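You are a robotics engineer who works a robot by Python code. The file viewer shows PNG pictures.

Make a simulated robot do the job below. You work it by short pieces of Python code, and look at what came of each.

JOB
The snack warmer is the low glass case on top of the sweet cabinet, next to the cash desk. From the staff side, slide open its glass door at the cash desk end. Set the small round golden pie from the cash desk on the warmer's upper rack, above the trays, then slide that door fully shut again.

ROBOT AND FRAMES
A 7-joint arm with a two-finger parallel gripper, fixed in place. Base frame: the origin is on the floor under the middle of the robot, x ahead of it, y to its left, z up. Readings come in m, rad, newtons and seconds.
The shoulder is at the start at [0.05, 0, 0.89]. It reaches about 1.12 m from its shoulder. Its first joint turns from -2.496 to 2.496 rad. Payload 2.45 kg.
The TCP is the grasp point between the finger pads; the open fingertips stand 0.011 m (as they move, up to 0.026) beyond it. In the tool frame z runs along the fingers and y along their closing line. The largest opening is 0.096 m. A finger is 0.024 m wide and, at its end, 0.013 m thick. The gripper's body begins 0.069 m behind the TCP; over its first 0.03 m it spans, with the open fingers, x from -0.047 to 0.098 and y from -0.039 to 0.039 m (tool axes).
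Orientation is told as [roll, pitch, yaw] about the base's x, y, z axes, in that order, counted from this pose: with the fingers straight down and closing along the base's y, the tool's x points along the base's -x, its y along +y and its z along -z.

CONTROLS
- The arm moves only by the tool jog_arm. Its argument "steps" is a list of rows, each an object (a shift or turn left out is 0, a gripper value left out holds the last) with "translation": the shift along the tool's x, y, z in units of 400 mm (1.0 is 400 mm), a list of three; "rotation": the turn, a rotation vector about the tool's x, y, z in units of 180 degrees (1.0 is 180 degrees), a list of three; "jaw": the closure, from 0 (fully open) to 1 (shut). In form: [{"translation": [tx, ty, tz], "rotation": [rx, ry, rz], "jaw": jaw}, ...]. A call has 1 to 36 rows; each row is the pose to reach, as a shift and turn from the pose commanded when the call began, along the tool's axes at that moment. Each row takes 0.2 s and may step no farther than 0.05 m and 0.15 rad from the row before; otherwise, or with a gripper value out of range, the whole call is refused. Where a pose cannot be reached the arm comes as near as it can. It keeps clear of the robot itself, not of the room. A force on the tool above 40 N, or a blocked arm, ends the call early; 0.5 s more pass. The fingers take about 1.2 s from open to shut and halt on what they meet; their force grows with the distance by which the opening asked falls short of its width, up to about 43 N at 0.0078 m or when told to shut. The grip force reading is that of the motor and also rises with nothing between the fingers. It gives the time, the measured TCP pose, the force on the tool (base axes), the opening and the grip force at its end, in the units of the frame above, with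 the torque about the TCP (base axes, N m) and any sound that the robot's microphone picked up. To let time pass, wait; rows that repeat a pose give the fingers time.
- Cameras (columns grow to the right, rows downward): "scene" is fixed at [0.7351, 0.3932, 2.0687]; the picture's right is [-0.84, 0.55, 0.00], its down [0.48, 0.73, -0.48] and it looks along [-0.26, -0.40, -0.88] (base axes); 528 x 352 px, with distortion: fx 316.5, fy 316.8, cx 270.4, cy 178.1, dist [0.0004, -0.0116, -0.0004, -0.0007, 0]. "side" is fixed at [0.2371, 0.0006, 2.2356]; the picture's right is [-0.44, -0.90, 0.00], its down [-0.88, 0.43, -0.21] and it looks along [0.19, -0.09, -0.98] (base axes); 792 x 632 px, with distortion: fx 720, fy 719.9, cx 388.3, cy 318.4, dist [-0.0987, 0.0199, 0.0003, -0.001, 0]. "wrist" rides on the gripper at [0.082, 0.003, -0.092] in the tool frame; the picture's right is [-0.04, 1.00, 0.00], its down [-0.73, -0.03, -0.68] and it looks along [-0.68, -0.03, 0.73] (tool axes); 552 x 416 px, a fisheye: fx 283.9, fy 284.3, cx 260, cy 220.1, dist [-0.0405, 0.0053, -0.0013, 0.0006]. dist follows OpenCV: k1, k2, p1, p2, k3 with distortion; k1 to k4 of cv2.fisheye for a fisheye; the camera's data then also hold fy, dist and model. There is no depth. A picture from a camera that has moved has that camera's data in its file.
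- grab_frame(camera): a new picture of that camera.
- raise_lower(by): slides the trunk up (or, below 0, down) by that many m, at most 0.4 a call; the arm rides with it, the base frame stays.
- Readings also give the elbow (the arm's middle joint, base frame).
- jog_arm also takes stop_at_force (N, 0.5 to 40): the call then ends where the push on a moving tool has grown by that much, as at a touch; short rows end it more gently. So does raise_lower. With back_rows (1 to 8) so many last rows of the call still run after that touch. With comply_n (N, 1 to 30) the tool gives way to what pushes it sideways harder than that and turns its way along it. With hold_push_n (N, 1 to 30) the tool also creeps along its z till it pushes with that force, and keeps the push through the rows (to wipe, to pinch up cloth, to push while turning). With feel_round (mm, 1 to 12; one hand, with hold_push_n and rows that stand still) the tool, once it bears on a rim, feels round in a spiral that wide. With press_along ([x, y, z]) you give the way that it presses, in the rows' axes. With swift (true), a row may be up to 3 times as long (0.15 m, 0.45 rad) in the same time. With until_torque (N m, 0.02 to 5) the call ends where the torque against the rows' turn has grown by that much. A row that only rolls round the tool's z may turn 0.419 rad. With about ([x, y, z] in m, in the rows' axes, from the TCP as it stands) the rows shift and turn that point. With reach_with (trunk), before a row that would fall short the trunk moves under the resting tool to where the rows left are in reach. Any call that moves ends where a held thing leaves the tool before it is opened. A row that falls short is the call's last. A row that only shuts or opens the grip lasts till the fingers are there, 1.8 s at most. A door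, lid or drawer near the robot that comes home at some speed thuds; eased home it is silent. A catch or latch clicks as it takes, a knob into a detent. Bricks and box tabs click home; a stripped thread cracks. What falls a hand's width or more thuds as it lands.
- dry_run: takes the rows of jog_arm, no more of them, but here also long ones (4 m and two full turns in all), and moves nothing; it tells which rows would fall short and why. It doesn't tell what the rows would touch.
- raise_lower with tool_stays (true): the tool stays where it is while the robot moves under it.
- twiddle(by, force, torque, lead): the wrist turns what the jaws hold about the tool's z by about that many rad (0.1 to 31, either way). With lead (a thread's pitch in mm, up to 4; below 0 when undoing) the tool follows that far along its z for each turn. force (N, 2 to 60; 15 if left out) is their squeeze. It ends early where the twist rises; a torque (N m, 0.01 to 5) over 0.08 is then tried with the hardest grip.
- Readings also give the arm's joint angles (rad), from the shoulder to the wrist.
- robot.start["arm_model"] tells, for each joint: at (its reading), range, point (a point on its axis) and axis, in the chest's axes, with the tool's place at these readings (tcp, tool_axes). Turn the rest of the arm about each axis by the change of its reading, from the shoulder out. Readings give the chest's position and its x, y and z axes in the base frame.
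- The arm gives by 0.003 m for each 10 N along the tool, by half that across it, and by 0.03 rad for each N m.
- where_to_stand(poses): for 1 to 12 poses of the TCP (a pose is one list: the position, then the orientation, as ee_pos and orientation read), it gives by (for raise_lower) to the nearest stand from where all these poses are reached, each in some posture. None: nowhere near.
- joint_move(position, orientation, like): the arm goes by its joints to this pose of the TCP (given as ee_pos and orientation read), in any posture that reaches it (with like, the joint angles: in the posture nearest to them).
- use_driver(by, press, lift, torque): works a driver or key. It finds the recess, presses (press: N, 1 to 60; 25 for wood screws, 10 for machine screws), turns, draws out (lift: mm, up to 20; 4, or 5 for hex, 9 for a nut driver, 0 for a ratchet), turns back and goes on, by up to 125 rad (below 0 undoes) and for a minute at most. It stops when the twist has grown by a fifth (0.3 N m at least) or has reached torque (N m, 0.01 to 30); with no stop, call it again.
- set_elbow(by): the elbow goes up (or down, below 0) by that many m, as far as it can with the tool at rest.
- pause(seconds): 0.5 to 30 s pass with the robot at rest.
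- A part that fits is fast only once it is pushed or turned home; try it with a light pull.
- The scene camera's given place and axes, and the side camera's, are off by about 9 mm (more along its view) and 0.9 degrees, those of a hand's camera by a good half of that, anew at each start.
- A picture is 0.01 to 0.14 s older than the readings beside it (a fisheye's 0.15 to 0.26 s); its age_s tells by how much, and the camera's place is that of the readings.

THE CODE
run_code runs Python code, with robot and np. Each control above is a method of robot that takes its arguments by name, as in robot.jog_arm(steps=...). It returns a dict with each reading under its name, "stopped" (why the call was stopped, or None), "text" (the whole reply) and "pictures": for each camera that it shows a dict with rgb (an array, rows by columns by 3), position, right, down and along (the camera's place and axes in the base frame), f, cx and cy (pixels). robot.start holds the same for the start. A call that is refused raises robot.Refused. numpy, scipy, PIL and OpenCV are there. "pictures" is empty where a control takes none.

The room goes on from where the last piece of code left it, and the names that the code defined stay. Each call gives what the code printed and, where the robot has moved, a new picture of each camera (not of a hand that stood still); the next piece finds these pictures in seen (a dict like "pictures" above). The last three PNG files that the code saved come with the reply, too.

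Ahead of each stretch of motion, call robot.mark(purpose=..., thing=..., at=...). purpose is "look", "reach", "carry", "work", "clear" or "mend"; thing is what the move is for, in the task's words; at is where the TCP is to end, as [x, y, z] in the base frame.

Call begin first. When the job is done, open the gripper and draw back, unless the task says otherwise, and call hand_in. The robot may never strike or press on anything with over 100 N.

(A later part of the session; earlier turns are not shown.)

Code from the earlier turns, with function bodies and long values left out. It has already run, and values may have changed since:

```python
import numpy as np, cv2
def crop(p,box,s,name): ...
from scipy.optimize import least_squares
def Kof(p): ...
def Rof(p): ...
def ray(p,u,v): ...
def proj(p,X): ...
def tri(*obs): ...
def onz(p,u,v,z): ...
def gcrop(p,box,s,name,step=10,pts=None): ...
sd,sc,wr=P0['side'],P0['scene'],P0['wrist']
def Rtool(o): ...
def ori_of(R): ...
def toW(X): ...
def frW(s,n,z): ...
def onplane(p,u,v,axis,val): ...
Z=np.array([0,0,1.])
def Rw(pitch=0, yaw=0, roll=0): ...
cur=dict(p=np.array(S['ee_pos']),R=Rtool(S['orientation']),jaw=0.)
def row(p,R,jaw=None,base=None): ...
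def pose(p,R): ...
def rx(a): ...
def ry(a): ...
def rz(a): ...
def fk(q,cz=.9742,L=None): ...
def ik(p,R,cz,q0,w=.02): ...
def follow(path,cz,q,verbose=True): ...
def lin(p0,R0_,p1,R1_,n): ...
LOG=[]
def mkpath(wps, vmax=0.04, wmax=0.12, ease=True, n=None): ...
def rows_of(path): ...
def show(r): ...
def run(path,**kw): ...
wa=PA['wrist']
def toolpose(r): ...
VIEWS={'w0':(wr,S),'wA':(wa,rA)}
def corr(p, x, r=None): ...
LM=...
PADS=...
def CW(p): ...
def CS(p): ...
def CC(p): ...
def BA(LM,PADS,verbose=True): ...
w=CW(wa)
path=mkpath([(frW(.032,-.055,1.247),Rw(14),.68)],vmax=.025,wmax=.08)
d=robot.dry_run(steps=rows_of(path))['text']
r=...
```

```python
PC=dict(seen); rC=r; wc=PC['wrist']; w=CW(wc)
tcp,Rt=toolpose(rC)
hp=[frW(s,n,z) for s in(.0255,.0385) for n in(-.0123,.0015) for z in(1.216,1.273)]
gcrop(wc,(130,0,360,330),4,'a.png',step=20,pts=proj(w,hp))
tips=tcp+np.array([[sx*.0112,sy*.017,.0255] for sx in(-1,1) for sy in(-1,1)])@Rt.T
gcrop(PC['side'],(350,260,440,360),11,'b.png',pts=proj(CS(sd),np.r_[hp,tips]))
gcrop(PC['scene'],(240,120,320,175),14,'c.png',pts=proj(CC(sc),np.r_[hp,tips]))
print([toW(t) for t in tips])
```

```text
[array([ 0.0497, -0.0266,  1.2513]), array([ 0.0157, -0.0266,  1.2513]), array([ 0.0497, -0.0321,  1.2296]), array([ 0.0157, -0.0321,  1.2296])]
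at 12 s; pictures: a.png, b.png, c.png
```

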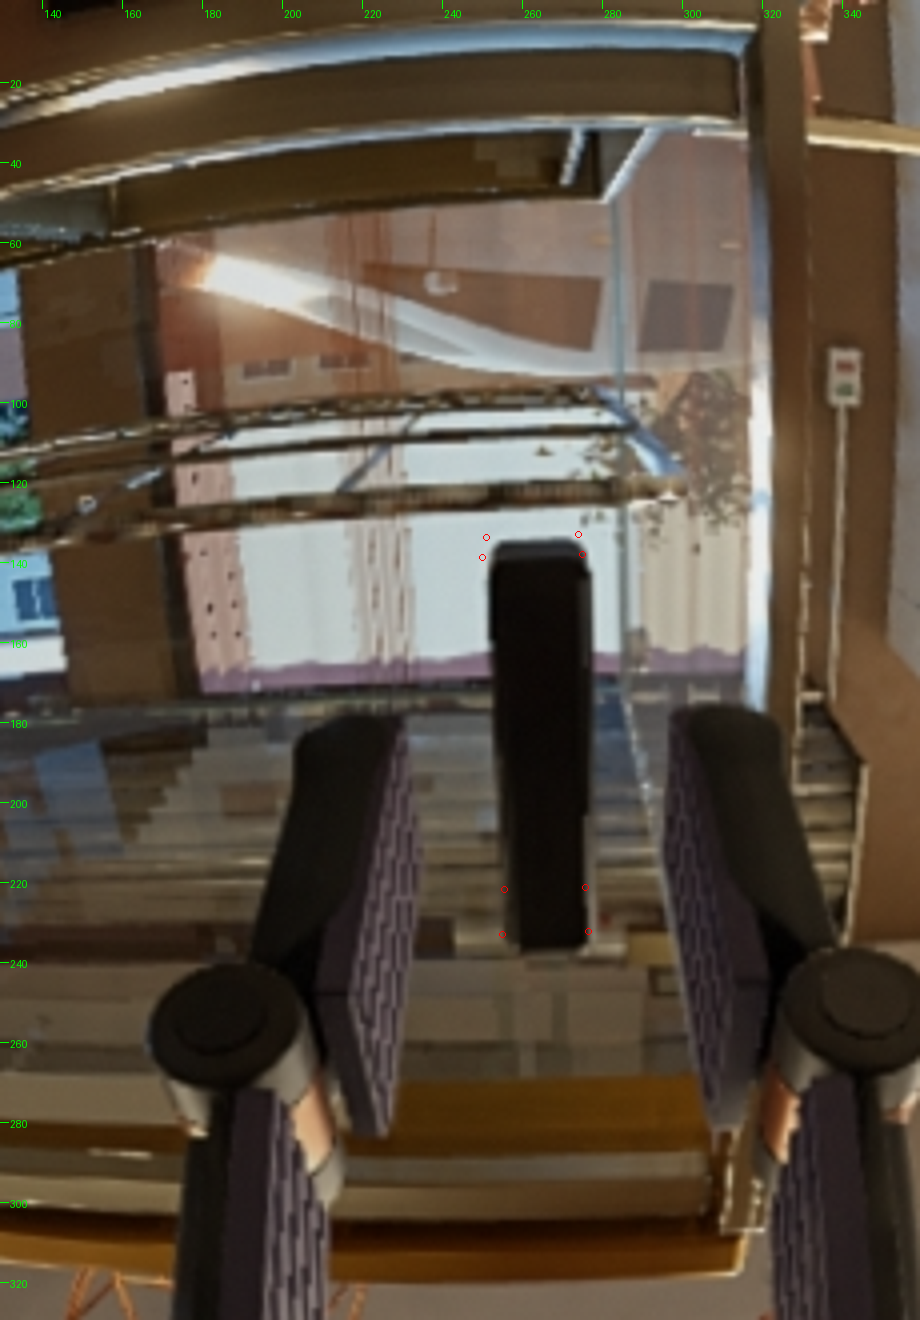

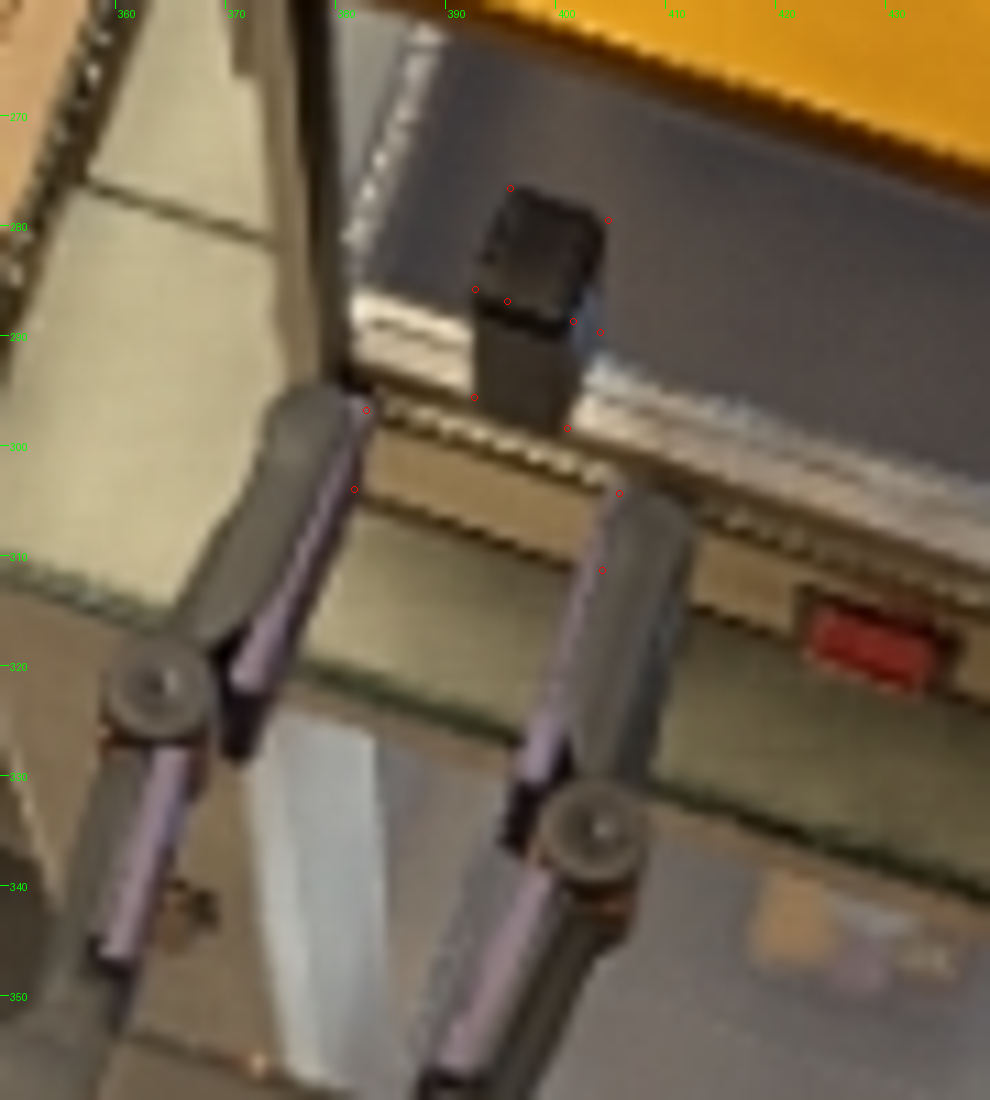

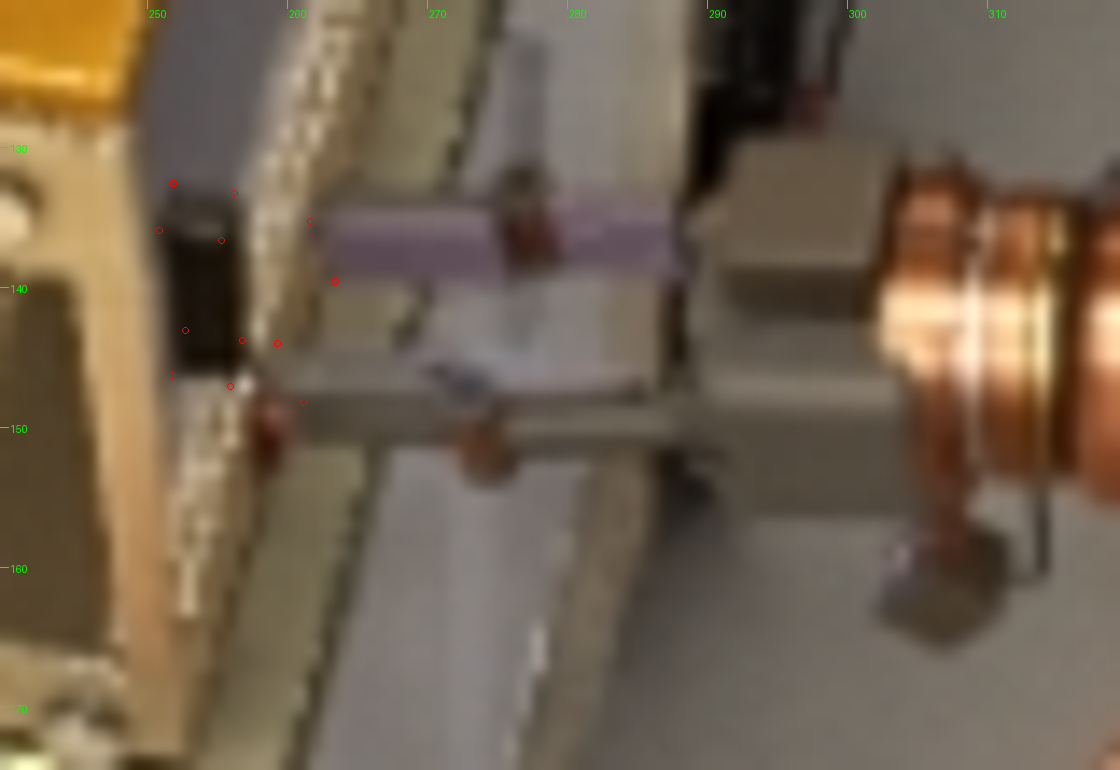

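```python
print([onplane(CS(sd),u,v,'z',1.361) for u,v in[(372.7,253.3),(440,273.5),(540+10/5,290+100/5),(540+600/5,290+287/5),(540+1250/5,290+497/5)]])
path=mkpath([(frW(.0315,-.0305,1.247),Rw(14),.68)],vmax=.008,ease=False)
r=run(path,stop_at_force=6)
if not r['stopped']:
    r=run([(cur['p'],cur['R'],.91)])
```

```text
[array([-0.005 , -0.0018,  1.361 ]), array([8.380e-02, 1.000e-04, 1.361e+00]), array([ 0.2191, -0.004 ,  1.361 ]), array([ 0.3736, -0.0024,  1.361 ]), array([ 5.468e-01, -1.000e-03,  1.361e+00])]
stopped None | W [ 0.0316 -0.0302  1.2454] F [0.1, -0.3, -0.3] M [-0.02, 0.0, -0.01] w 0.0309 gf 0.0 q [-0.171, -0.091, -0.113, 0.353, -0.831, 0.394, 0.972] chest [0.0002, 0.0001, 0.7137] t 13.6
stopped None | W [ 0.0329 -0.0307  1.2462] F [-2.3, -1.4, -0.5] M [0.03, 0.09, -0.06] w 0.0142 gf 26.3 q [-0.171, -0.091, -0.115, 0.353, -0.831, 0.394, 0.972] chest [0.0001, 0.0, 0.7137] t 14.6
at 15 s; pictures: scene, wrist, side
```

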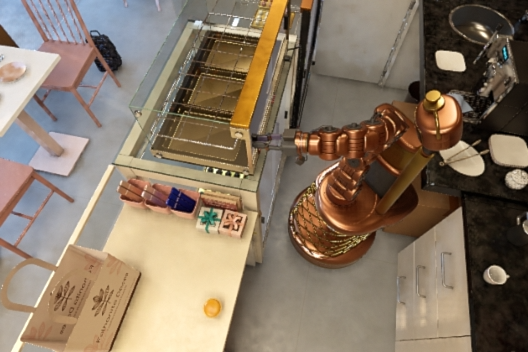

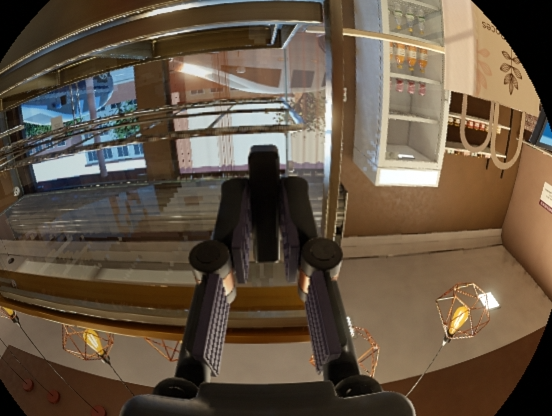

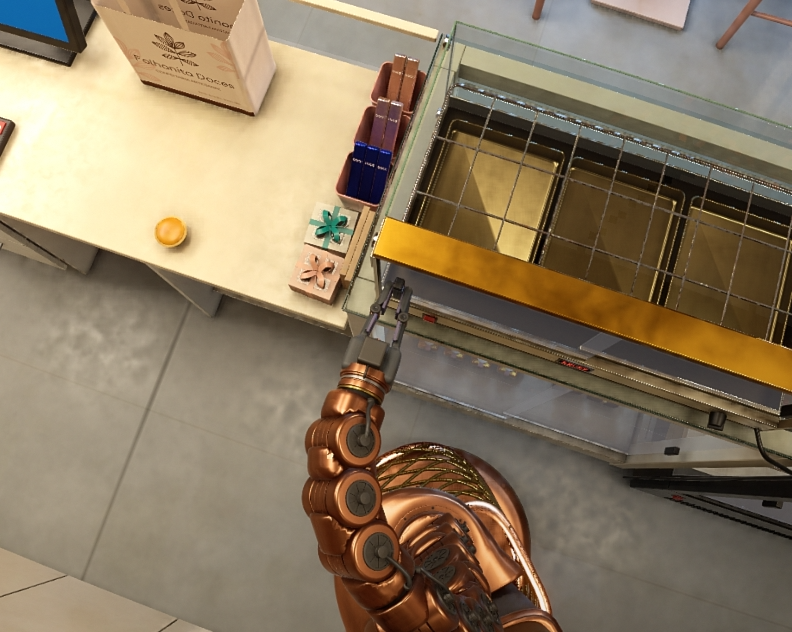

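```python
PD=dict(seen); rD=r
s_=CS(sd);c_=CC(sc)
print('front door far edge',onplane(s_,586,358.5,'n',.002),onplane(s_,621,339,'n',.002))
print('rear door near edge',onplane(s_,579.5,347,'n',.012),onplane(s_,600,332,'n',.012))
print('far handle',onplane(s_,780,408,'z',1.216),onplane(s_,780,417,'z',1.216),toW(tri((s_,780,412),(c_,285,29))[0]), onplane(c_,285,29,'z',1.216))
print('far end',onplane(s_,777,427,'n',-.002))
gcrop(PD['side'],(700,360,792,450),10,'a.png')
```

```text
front door far edge [0.3315 0.002  1.1577] [0.3327 0.002  1.3255]
rear door near edge [0.314  0.012  1.1737] [0.3119 0.012  1.2899]
far handle [0.6119 0.0089 1.216 ] [ 0.6148 -0.0038  1.216 ] [6.1050e-01 3.0000e-04 1.2208e+00] [ 6.162e-01 -6.000e-04  1.216e+00]
far end [ 0.6522 -0.002   1.1393]
at 15 s; pictures: a.png
```

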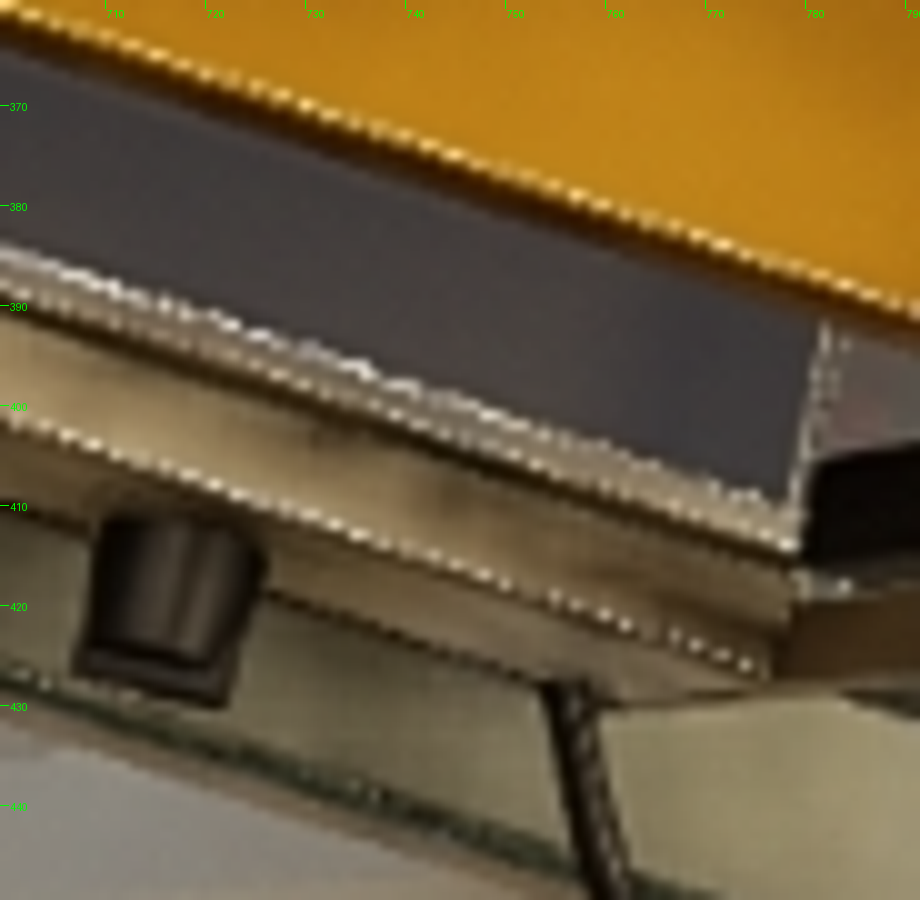

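```python
path=mkpath([(frW(.283,-.0310,1.247),Rw(14),.91)],vmax=.025)
d=robot.dry_run(steps=rows_of(path))['text'];print(len(path),d)
if 'every row' in d:
    robot.mark(purpose='work',thing="warmer's glass door at the cash desk end",at=list(map(float,path[-1][0])))
    r=run(path); print(r['text'])
```

```text
13 every row is in reach
stopped stopped in row 13: the arm was blocked (hand on something outside); the commanded pose is now the measured one | W [ 0.2714 -0.0307  1.2467] F [-1.1, 0.7, 0.9] M [0.18, 0.2, -0.02] w 0.0142 gf 26.0 q [-0.867, -0.295, 0.096, 0.436, -1.623, 0.606, 0.887] chest [0.0001, 0.0, 0.7132] t 19.3
t: 19.3
ee_pos: [0.2745, -0.2709, 1.2467]
orientation: [0.003, -1.33, -0.784]
force: [-1.1, 0.7, 0.9]
moment: [0.18, 0.2, -0.02]
grip_width: 0.0142
grasp_force: 26.0
joint angles: [-0.867, -0.295, 0.096, 0.436, -1.623, 0.606, 0.887]
elbow: [-0.0593, -0.1953, 1.1666]
joints allow a turn about the tool's z of: [0.0, -3.84]
trunk travel left (down, up): [-0.289, 0.351]
chest position: [0.0001, 0.0, 0.7132]
chest axes: [[1.0, 0.0, 0.0001], [0.0, 1.0, 0.0], [-0.0001, 0.0, 1.0]]
stops so far: 1
stopped in row 13: the arm was blocked (hand on something outside); the commanded pose is now the measured one
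t: 19.3
ee_pos: [0.2745, -0.2709, 1.2467]
orientation: [0.003, -1.33, -0.784]
force: [-1.1, 0.7, 0.9]
moment: [0.18, 0.2, -0.02]
grip_width: 0.0142
grasp_force: 26.0
joint angles: [-0.867, -0.295, 0.096, 0.436, -1.623, 0.606, 0.887]
elbow: [-0.0593, -0.1953, 1.1666]
joints allow a turn about the tool's z of: [0.0, -3.84]
trunk travel left (down, up): [-0.289, 0.351]
chest position: [0.0001, 0.0, 0.7132]
chest axes: [[1.0, 0.0, 0.0001], [0.0, 1.0, 0.0], [-0.0001, 0.0, 1.0]]
stops so far: 1
stopped in row 13: the arm was blocked (hand on something outside); the commanded pose is now the measured one
at 19 s; pictures: scene, wrist, side
```

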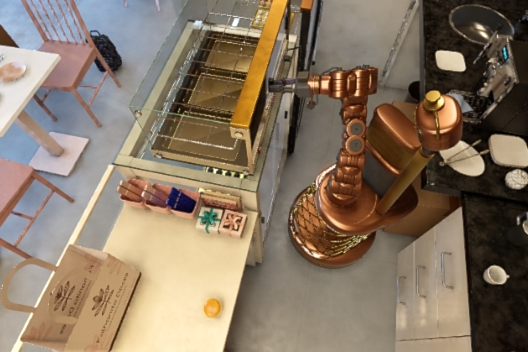

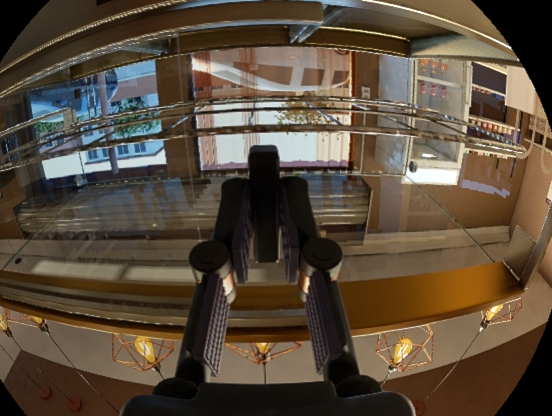

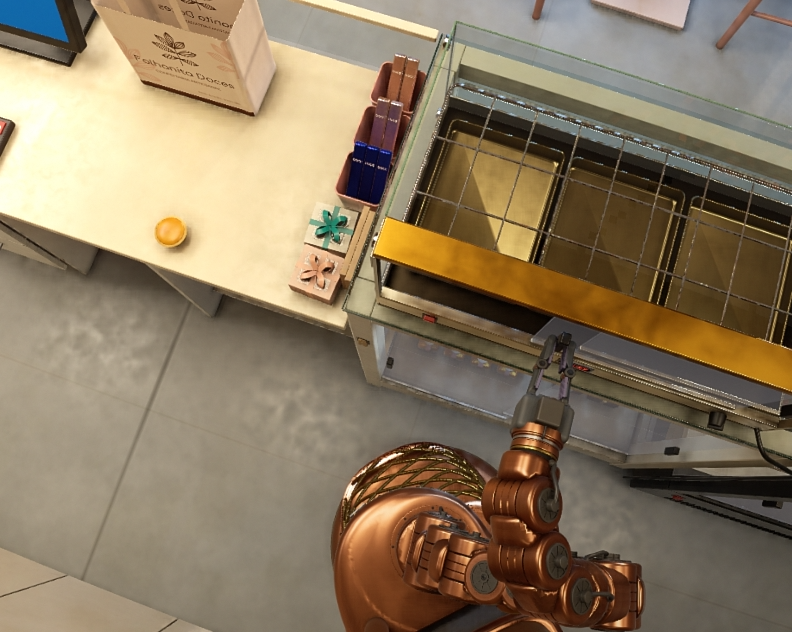

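```python
PE=dict(seen); rE=r; we=PE['wrist']
gcrop(we,(276,40,552,350),4.2,'a.png',step=20)
gcrop(we,(150,80,430,190),5,'b.png',step=10)
gcrop(PD['wrist'],(60,80,340,190),5,'c.png',step=10)
```

```text
at 19 s; pictures: a.png, b.png, c.png
```

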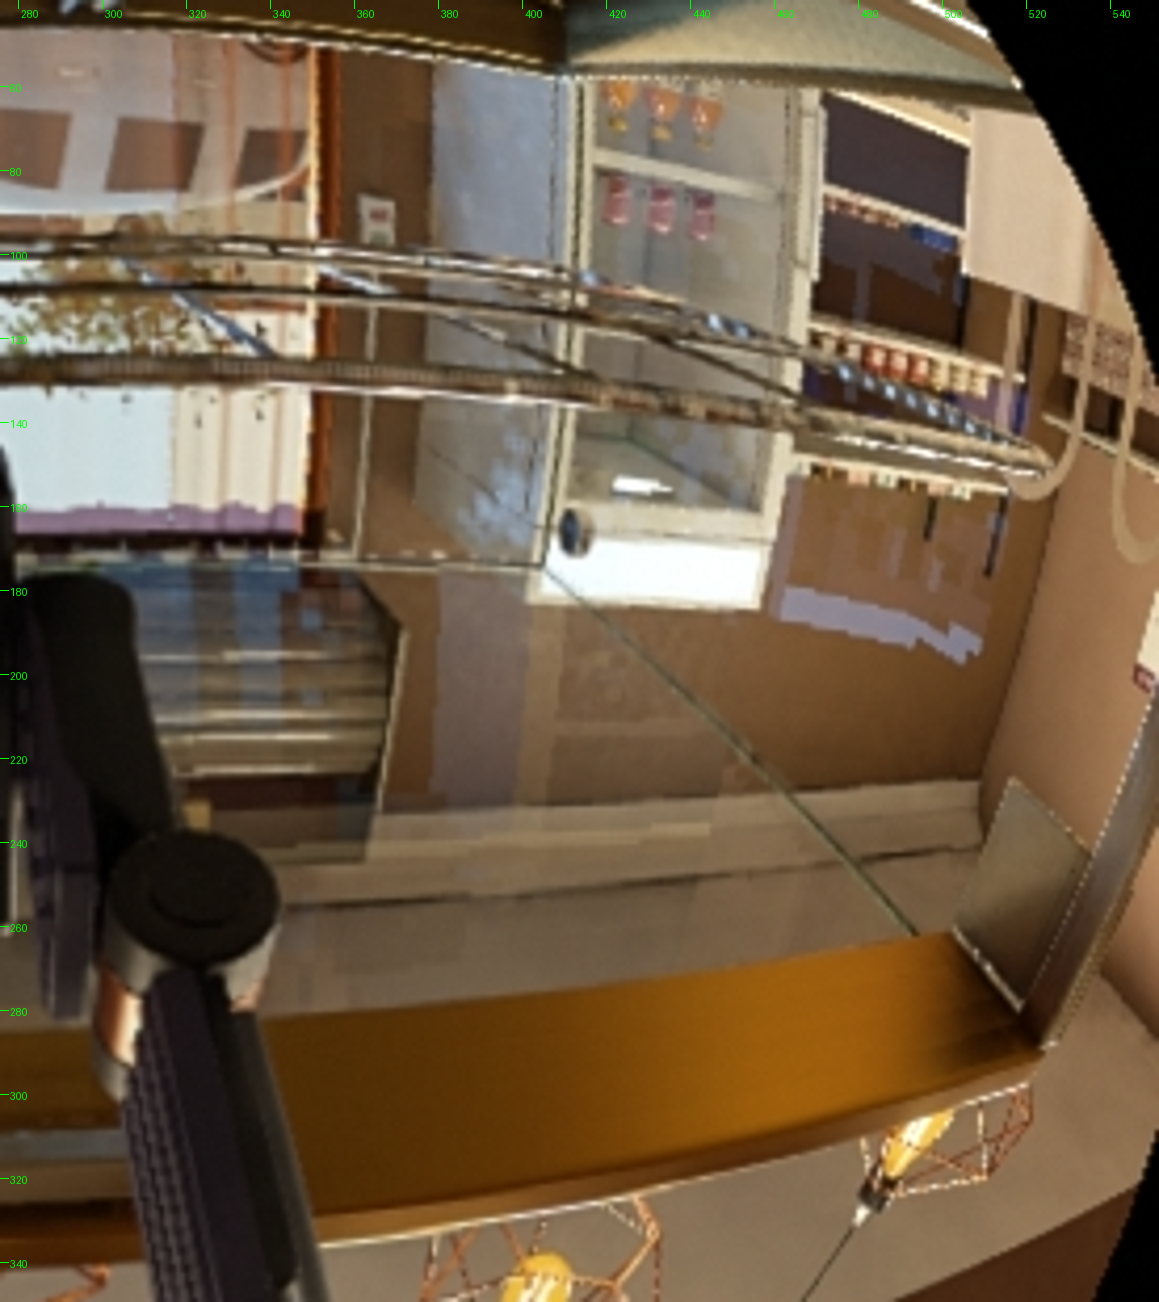

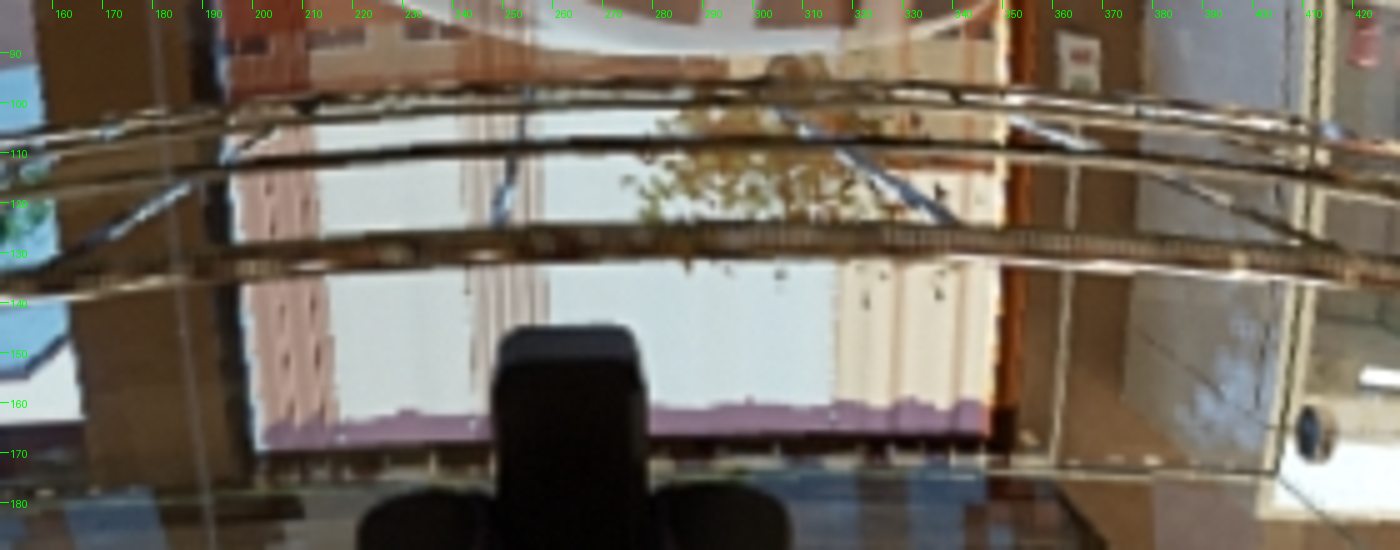

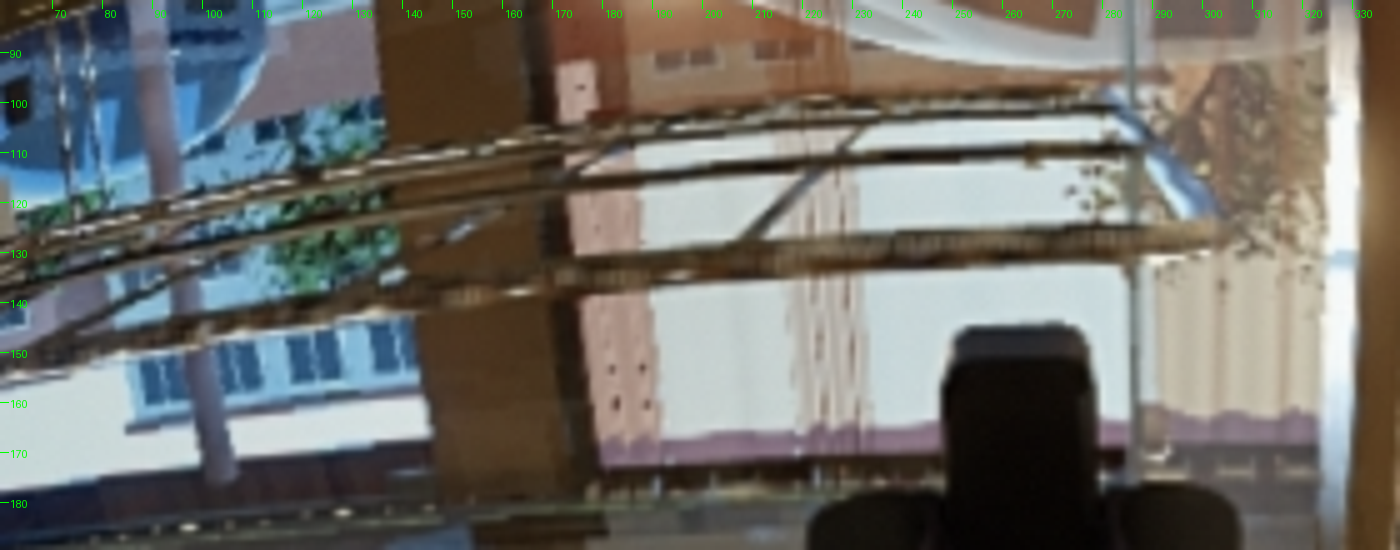

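```python
wd=PD['wrist']
VIEWS.update(wC=(wc,rC),wD=(wd,rD),wE=(we,rE))
LM['x1']+= [('wD',225.5,111.8),('wC',226,109.3)]
LM['x2']+= [('wE',374,111.5),('wD',165,117.3)]
LM['x3']+= [('wE',313,108.3)]
LM['x4']=[('wE',252.5,110),('sd',594,249)]
LM['r2']=[('wE',418,132),('wD',129,140)]
LM['r3']=[('wE',344.5,128),('wD',64,151)]
LM['glassfar']+=[('wE',405,174)]
LM['gold']+=[('wC',315,317),('wE',521,297)]
LM['htop_front']+=[('wC',265.5,236.5)]
xc,LX=BA(LM,PADS)
w=CW(we)
for uv in[(340,283),(420,274.5),(500,262),(360,330),(440,315)]: print('gold under',uv,onplane(w,*uv,'n',.051 if uv[1]<290 else -.002))
for uv in[(300,124.3),(300,131),(380,127.5),(380,134)]: print('rail',uv,onplane(w,*uv,'n',.056))
for uv in[(290,106.8),(290,109.3)]: print('wire',uv,onplane(w,*uv,'n',.149))
print('rack corner',onplane(CC(sc),233,148.5,'z',1.219))
```

```text
glassfar wA [1.9 0.2]
htop_front wA [-0.   2.1]
x1 wD [-2.6  0.6]
x2 sc [-0.4  1.6]
x2 wE [ 7.5 -0.5]
x2 wD [-7.6  0.7]
x3 wE [ 3.1 -0.2]
x4 wE [-1.9  0.2]
pad w0 -1 -1 1 [-2.5 -0.7]
pad w0 -1 1 0 [-2.9 -0.2]
pad w0 1 -1 1 [-0.6 -2. ]
pad w0 1 -1 0 [-2.4  0.9]
pad sd 1 -1 0 [-1.7 -1.4]
cost 53.241810234671675
[[-0.0032  0.0012 -0.0002 -0.0025 -0.0025 -0.0071]
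 [ 0.0015  0.0017 -0.0047 -0.0108 -0.     -0.011 ]
 [-0.0023 -0.0073  0.0036  0.0003 -0.0009 -0.0027]] pads [0.0422 0.0113 0.0107 0.0001 0.0008 0.0249 0.0017 0.0032]
gold [-0.0062 -0.0025  1.3611]
gold2 [-0.0065  0.0511  1.3601]
glassfar [-0.0086  0.3562  1.3588]
switch [ 0.0844 -0.0044  1.1123]
cab [-0.0596 -0.0268  1.0651]
htop_front [ 0.032  -0.0129  1.2744]
x1 [0.0726 0.1533 1.2156]
x2 [0.1443 0.1548 1.2145]
x3 [0.2173 0.1549 1.2153]
f1 [0.0726 0.2472 1.22  ]
pie [-0.4484  0.0401  0.9138]
cabline [-0.0107 -0.021   1.0578]
x4 [0.2839 0.1536 1.2166]
r2 [0.1416 0.0771 1.2208]
r3 [0.2108 0.0702 1.2199]
gold under (340, 283) [0.2065 0.051  1.3528]
gold under (420, 274.5) [0.1215 0.051  1.3518]
gold under (500, 262) [-0.0059  0.051   1.3516]
gold under (360, 330) [ 0.1999 -0.002   1.3571]
gold under (440, 315) [ 0.1227 -0.002   1.3549]
rail (300, 124.3) [0.2464 0.056  1.2158]
rail (300, 131) [0.2464 0.056  1.2205]
rail (380, 127.5) [0.1877 0.056  1.216 ]
rail (380, 134) [0.1873 0.056  1.2208]
wire (290, 106.8) [0.2447 0.149  1.2136]
wire (290, 109.3) [0.2447 0.149  1.2161]
rack corner [0.0015 0.0586 1.219 ]
at 19 s; pictures: none, as the robot has not moved
```

```python
LM['x1']=LM['x1'][:2];LM['x2']=LM['x2'][:2];LM['x3']=LM['x3'][:2];LM.pop('r2');LM.pop('r3')
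LM['x4']=[('wE',252.5,110),('sd',594,249)]
xc,LX=BA(LM,PADS,False); print({k:toW(v) for k,v in LX.items()})
s0=toW(cur['p'])[0]
rel=[(cur['p'],cur['R'],.72),(frW(s0,-.040,1.247),Rw(14),.68),(frW(s0,-.056,1.247),Rw(14),.66)]
save=dict(cur); cur.update(p=rel[-1][0],R=rel[-1][1],jaw=rel[-1][2])
trav=mkpath([(frW(.15,-.068,1.24),Rw(15,3),.5),(frW(-.1,-.075,1.16),Rw(17,8),.25),(frW(-.33,-.06,1.05),Rw(19,10),.05),(frW(-.43,-.035,1.0),Rw(20,8),.05)],vmax=.044)
cur.update(save)
print(len(trav),robot.dry_run(steps=rows_of(rel+trav))['text'])
o=follow([(p,R) for p,R,j in rel+trav],.7132,np.array(rE['joint angles']))
for i in range(0,len(o),3):
    pts=np.array([toW(x) for x in fk(o[i][0],.7132)[2]]); print(o[i][0].round(2),round(o[i][1],4),'max n of links',pts[:-2,1].max().round(2))
```

```text
{'gold': array([-0.0054, -0.0034,  1.3606]), 'gold2': array([-0.0053,  0.0489,  1.3602]), 'glassfar': array([-0.0057,  0.3499,  1.3591]), 'switch': array([ 0.0834, -0.0066,  1.1154]), 'cab': array([-0.0586, -0.0275,  1.0665]), 'htop_front': array([ 0.032 , -0.0141,  1.2741]), 'x1': array([0.0737, 0.1463, 1.2251]), 'x2': array([0.143 , 0.1455, 1.227 ]), 'x3': array([0.2133, 0.148 , 1.2209]), 'f1': array([0.0734, 0.2412, 1.2231]), 'pie': array([-0.4433,  0.0404,  0.9182]), 'cabline': array([-0.0103, -0.0218,  1.059 ]), 'x4': array([0.2825, 0.1489, 1.2174])}
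20 every row is in reach
[-0.87 -0.29  0.1   0.43 -1.63  0.61  0.88] 0.0 max n of links -0.24
[-0.87 -0.28  0.03  0.43 -1.49  0.6   0.92] 0.0 max n of links -0.26
[-0.92 -0.22  0.04  0.42 -1.45  0.59  1.08] 0.0 max n of links -0.27
[-0.93 -0.15  0.08  0.42 -1.48  0.57  1.26] 0.0 max n of links -0.28
[-0.94 -0.07  0.12  0.4  -1.52  0.55  1.42] 0.0 max n of links -0.28
[-0.95  0.02  0.15  0.36 -1.56  0.52  1.5 ] 0.0 max n of links -0.27
[-0.98  0.13  0.18  0.28 -1.56  0.48  1.49] 0.0 max n of links -0.26
[-0.92  0.28  0.14  0.13 -1.36  0.46  1.29] 0.0 max n of links -0.24
at 19 s; pictures: scene, wrist, side
```

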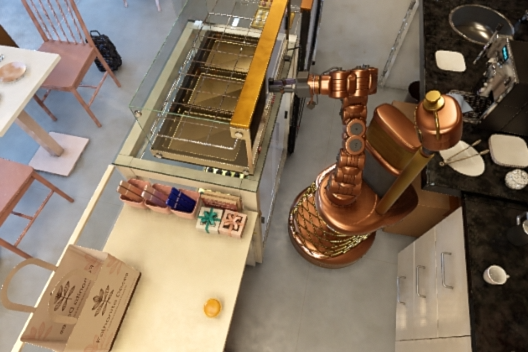

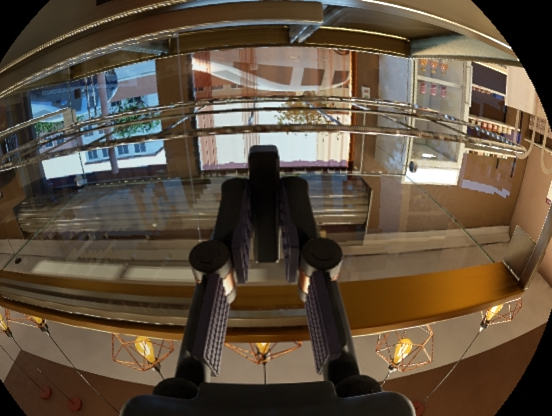

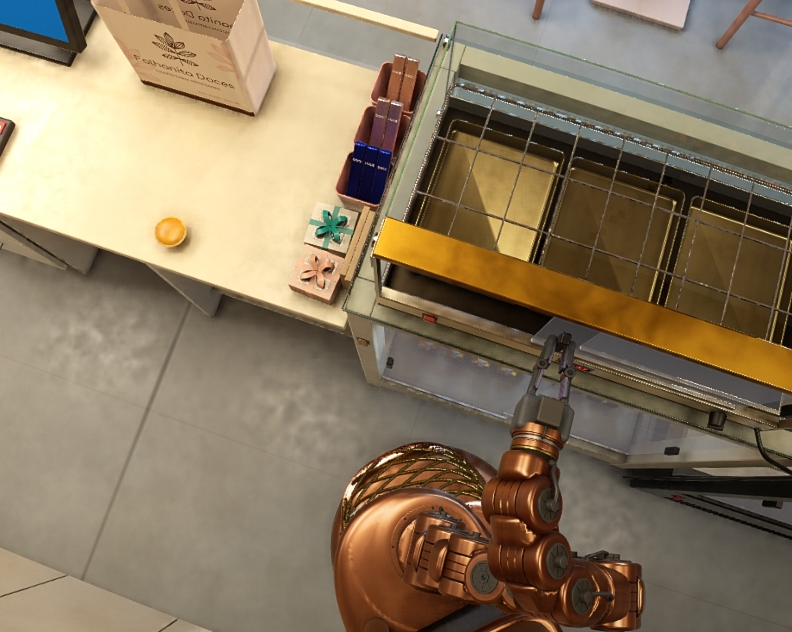

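```python
robot.mark(purpose='clear',thing="handle of the warmer's glass door",at=list(map(float,rel[-1][0])))
r=run(rel)
if not r['stopped']:
    robot.mark(purpose='reach',thing='small round golden pie',at=list(map(float,frW(-.443,.033,.917))))
    r=run(trav)
```

```text
stopped None | W [ 0.2709 -0.0582  1.246 ] F [0.6, 0.3, -0.3] M [0.02, -0.02, 0.0] w 0.0335 gf 0.0 q [-0.955, -0.293, 0.014, 0.438, -1.51, 0.618, 0.904] chest [0.0001, 0.0, 0.7132] t 20.6
stopped None | W [-0.4293 -0.038   0.9985] F [0.1, 0.0, -0.1] M [-0.02, 0.01, 0.03] w 0.0904 gf 0.1 q [-0.857, 0.305, 0.103, 0.103, -1.293, 0.468, 1.255] chest [0.0002, 0.0001, 0.7132] t 25.1
at 25 s; pictures: scene, wrist, side
```

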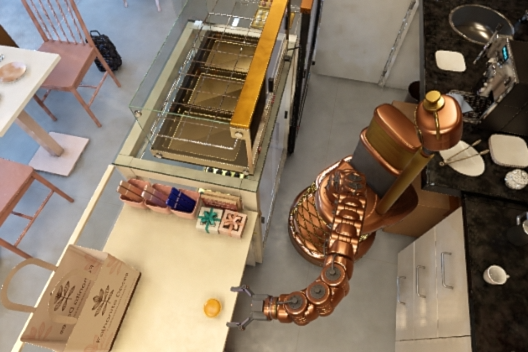

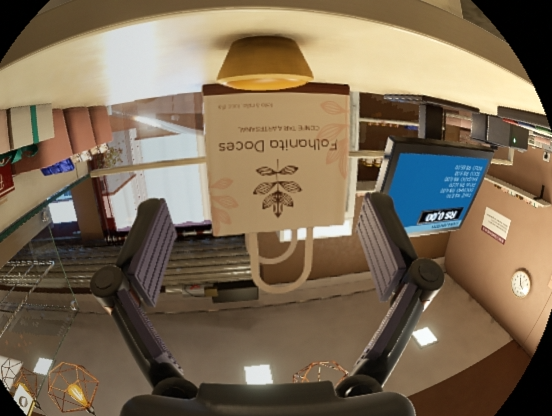

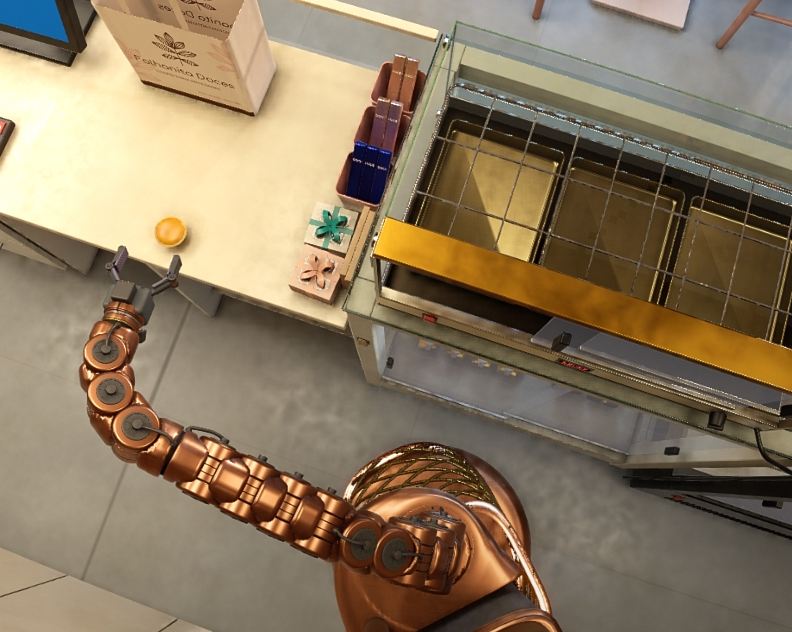

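```python
PF=dict(seen); rF=r; wf=PF['wrist']
gcrop(wf,(200,0,330,100),10,'a.png',step=10)
tcp,Rt=toolpose(rF)
tips=tcp+np.array([[sx*.0112,sy*.0455,z] for sx in(-1,) for sy in(-1,1) for z in(.013,-.029)])@Rt.T
gcrop(PF['side'],(95,205,205,345),9,'b.png',pts=proj(CS(sd),tips))
gcrop(PF['scene'],(195,275,295,345),12,'c.png',pts=proj(CC(sc),tips))
print(toW(CW(wf)['position']))
```

```text
[-0.4158 -0.146   0.9478]
at 25 s; pictures: a.png, b.png, c.png
```

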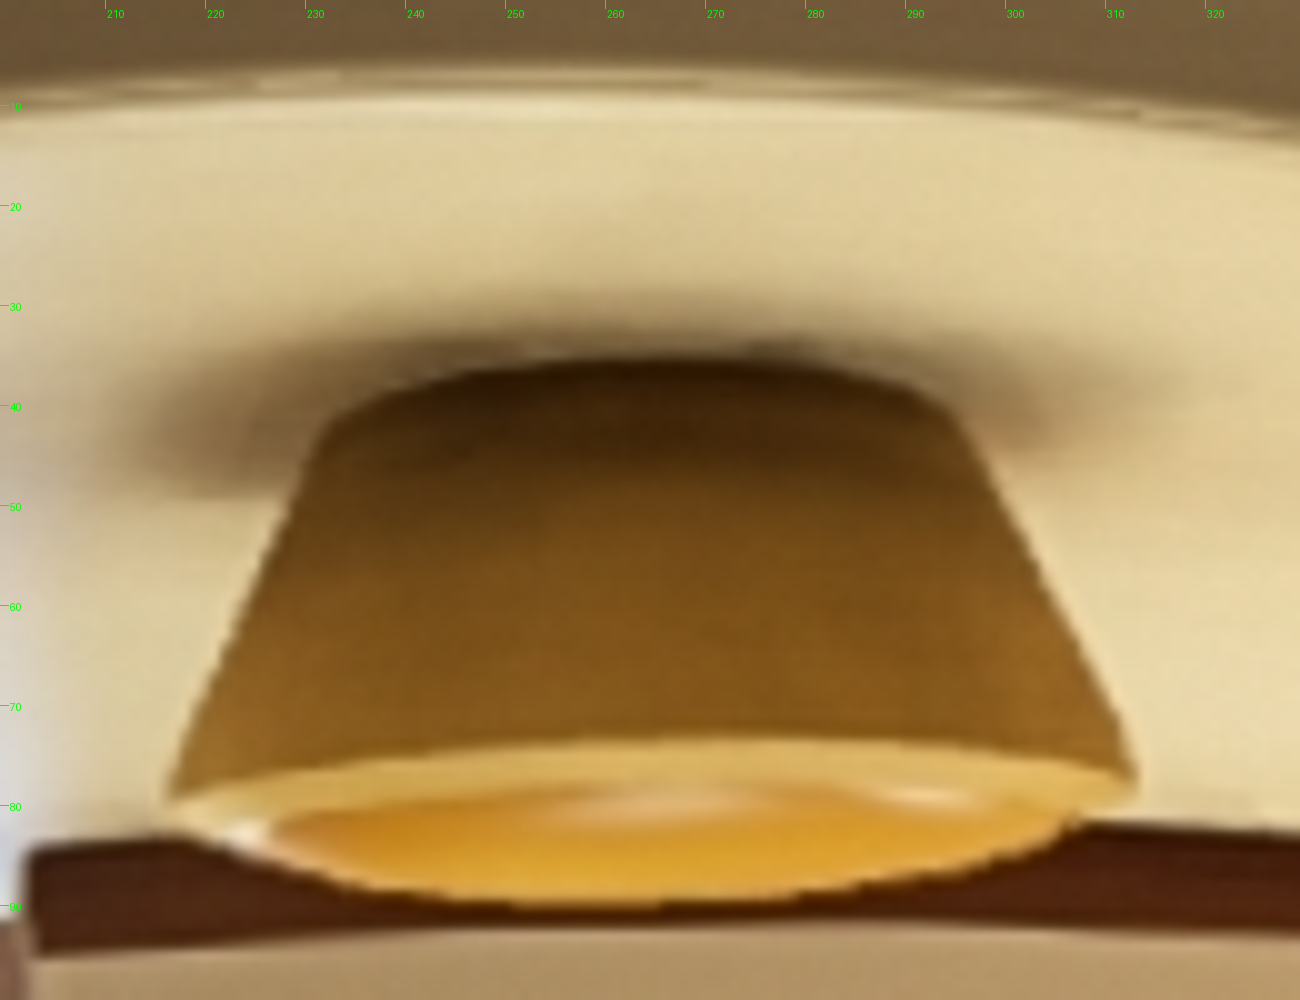

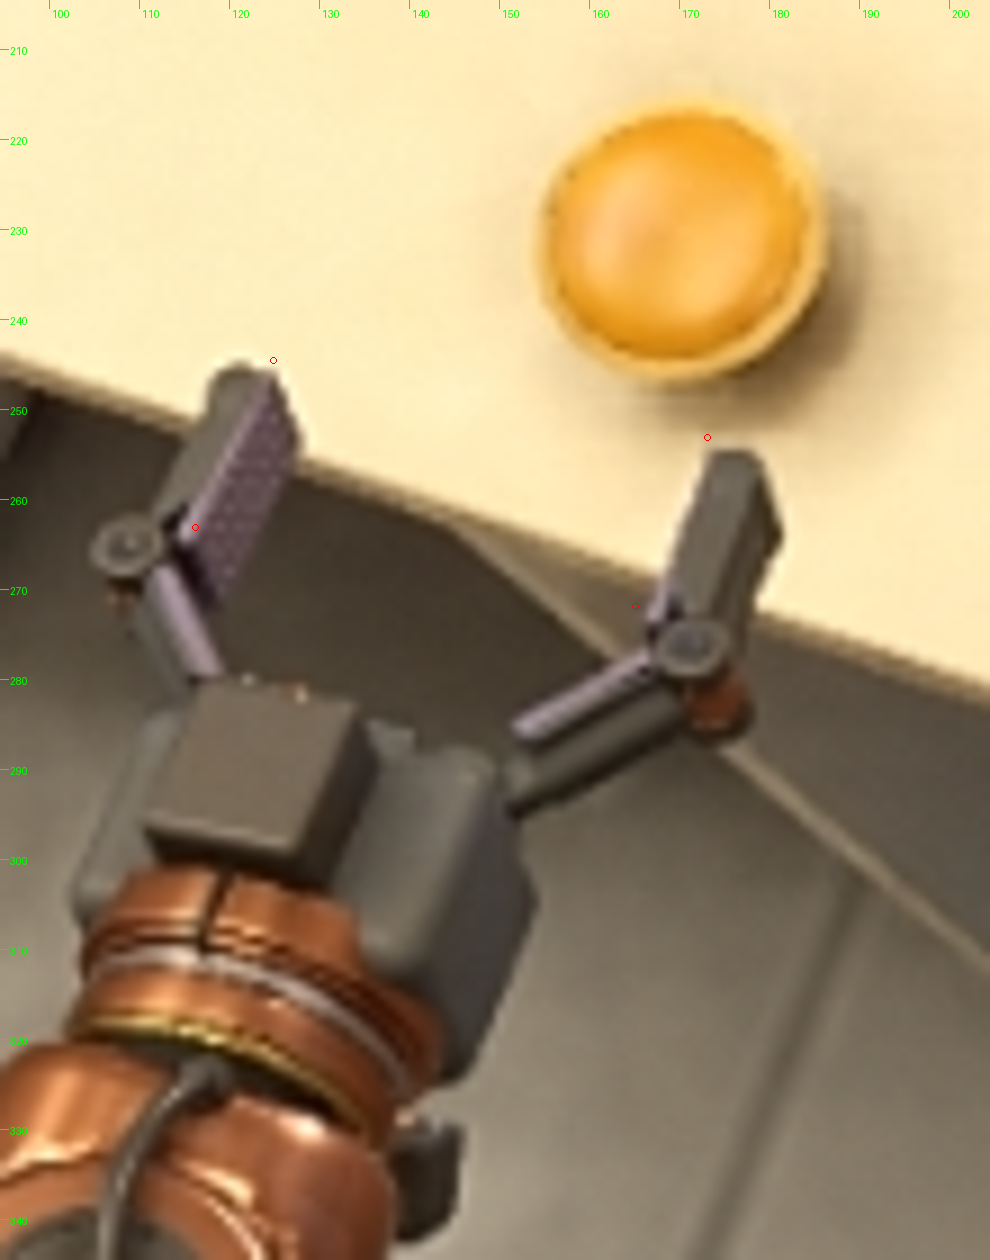

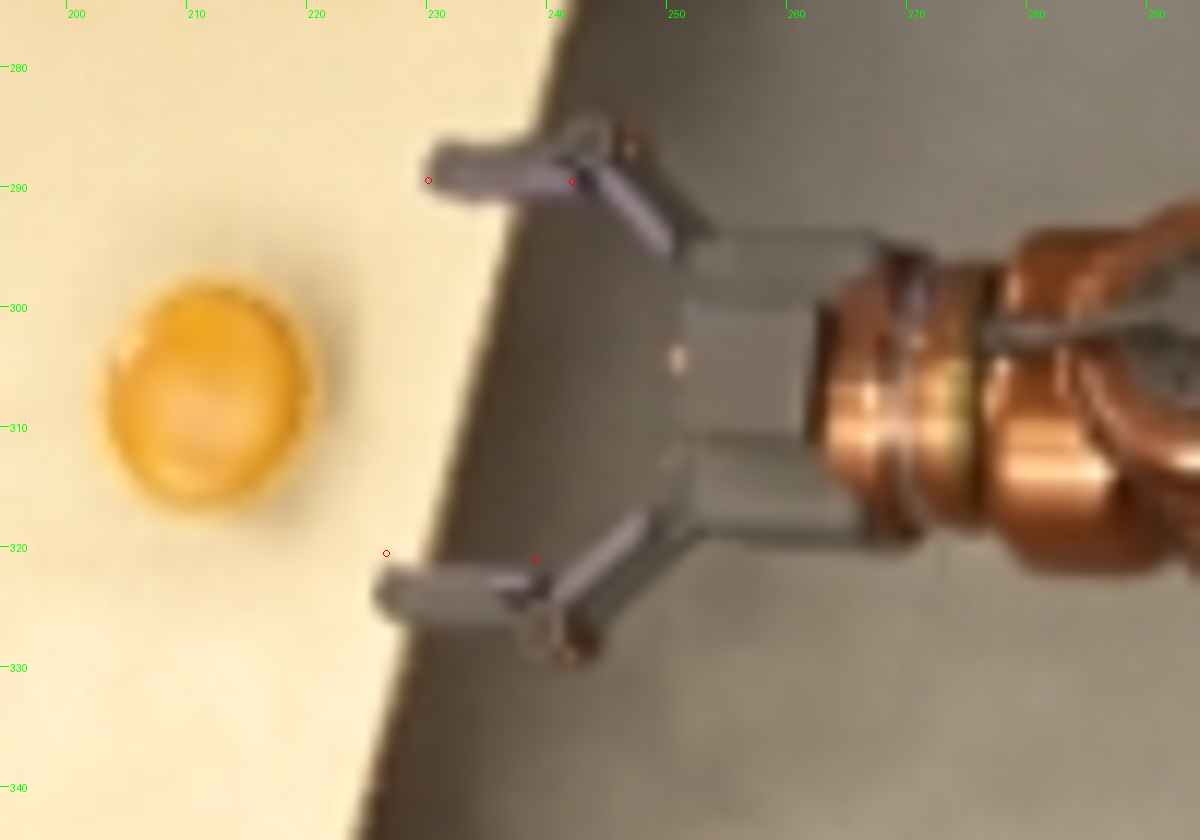

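```python
VIEWS.update(wF=(wf,rF))
PADS+=[('sd',rF,2,1,-1,1,125,246),('sd',rF,2,-1,-1,1,173.2,254.8),('sd',rF,2,1,-1,0,116,264.5),('sd',rF,2,-1,-1,0,166,273),
 ('sc',rF,2,-1,-1,1,229.8,288.3),('sc',rF,2,1,-1,1,226.3,322),('sc',rF,2,1,-1,0,238.5,322.5),('sc',rF,2,-1,-1,0,242,289)]
LM['pie']=[('sd',170.1,231.2),('sc',211.7,307.6),('wF',264.8,77.6)]
xc,LX=BA(LM,PADS)
w=CW(wf)
rim=[(216.2,80),(230,76.5),(250,74),(270,73.3),(290,74),(305,75.8),(313.3,78.3)]
base=[(232,42),(240,38.3),(250,36.3),(265,35.3),(280,36),(290,38.3),(295,41)]
rims=[(153.7,232),(186.5,229),(171,215.3),(169,247.2)]
th=np.linspace(0,2*np.pi,1440)
def circ(c,r,z): return np.c_[c[0]+r*np.cos(th),c[1]+r*np.sin(th),np.full_like(th,z)]
def dmin(P,uv): return [np.min(np.hypot(*(P-np.array(q)).T)) for q in uv]
def f(x):
    c=x[:2]
    return np.r_[dmin(proj(w,circ(c,x[2],x[3])),rim),dmin(proj(w,circ(c,x[4],x[5])),base),dmin(proj(CS(sd),circ(c,x[2],x[3])),rims),(proj(CC(sc),[c[0],c[1],x[3]])[0]-[211.7,307.6])]
s=least_squares(f,np.r_[LX['pie'][:2],.032,LX['pie'][2],.022,LX['pie'][2]-.028],x_scale=.001,diff_step=None); pz=s.x
print(toW([pz[0],pz[1],pz[3]]),pz.round(4),s.fun.round(1))
print('dome top',onplane(w,262,90,'n',toW([pz[0],pz[1],0])[1]+.005),'desk edge',onplane(w,260,8.5,'z',pz[5]),onplane(CS(sd),150,261.5,'z',pz[5]))
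```

```text
htop_front wA [-0.1  1.6]
pad w0 -1 -1 1 [-2.6 -0.7]
pad w0 -1 1 0 [-2.9 -0.1]
pad w0 1 -1 1 [-0.5 -2.1]
pad w0 1 -1 0 [-2.4  0.7]
pad sd 1 -1 0 [-1.3 -1.3]
pad sc -1 -1 1 [-0.5  1.7]
cost 29.27670785882507
[[-0.0007  0.0025  0.01   -0.0018 -0.0055 -0.0011]
 [ 0.0001  0.0024  0.0043 -0.0084  0.003  -0.0084]
 [-0.0023 -0.0075  0.0052 -0.0023 -0.0005 -0.0017]] pads [ 0.0415  0.0111  0.0105 -0.0004  0.0002  0.0244  0.0014  0.0029  0.0109
  0.0013  0.0018]
gold [-0.0054 -0.0034  1.3605]
gold2 [-0.0053  0.0491  1.3599]
glassfar [-0.0058  0.3508  1.3586]
switch [ 0.0834 -0.0065  1.1152]
cab [-0.0587 -0.0274  1.0665]
htop_front [ 0.032  -0.0141  1.2741]
x1 [0.0736 0.1466 1.2247]
x2 [0.1431 0.1459 1.2264]
x3 [0.2135 0.1485 1.2202]
f1 [0.0734 0.242  1.2221]
pie [-0.4428  0.0384  0.9279]
cabline [-0.0108 -0.0214  1.0583]
x4 [0.2826 0.149  1.2172]
[-0.4425  0.0383  0.9291] [0.8257 0.188  0.0316 0.9291 0.0206 0.9036] [ 0.1  0.   0.3  0.2  0.1  0.3  0.4  0.2  0.   0.1  0.1  0.1  0.1  0.2
  0.5  0.8  0.1  0.6  0.2 -0.3]
dome top [-0.4415  0.0433  0.9361] desk edge [-0.432  -0.0301  0.9036] [-0.4655 -0.0258  0.9036]
at 25 s; pictures: none, as the robot has not moved
```

```python
Rg=Rw(12,8); pie=np.array([pz[0],pz[1],pz[3]])
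fz=Rg[:,2].copy(); fz[2]=0; fz/=np.linalg.norm(fz)
G=pie-fz*.007; G[2]=.927
path=mkpath([(G-fz*.028+Z*.018,Rw(14,8),.05),(G,Rg,.05)],vmax=.018,wmax=.05)
d=robot.dry_run(steps=rows_of(path))['text'];print(len(path),d,toW(G))
if 'every row' in d:
    robot.mark(purpose='reach',thing='small round golden pie',at=list(map(float,G)))
    r=run(path)
    g=robot.grab_frame(camera='side'); print(g.keys())
    PG=dict(r['pictures'])
    gcrop(PG['side'],(125,195,215,295),10,'a.png')
    gcrop(PG['scene'],(185,280,265,335),12,'b.png')
```

```text
8 every row is in reach [-0.4416  0.0314  0.927 ]
stopped None | W [-0.4418  0.0283  0.9247] F [0.1, 0.8, 0.2] M [0.01, -0.02, 0.05] w 0.0904 gf 0.1 q [-0.831, 0.325, 0.161, 0.161, -1.557, 0.401, 1.569] chest [-0.0004, 0.0008, 0.7127] t 27.2
dict_keys(['stopped', 'text', 'taken', 'pictures'])
Traceback (most recent call last):
  File "code28", line 12, in <module>
    gcrop(PG['side'],(125,195,215,295),10,'a.png')
          ~~^^^^^^^^
KeyError: 'side'
at 27 s; pictures: scene, wrist, side
```

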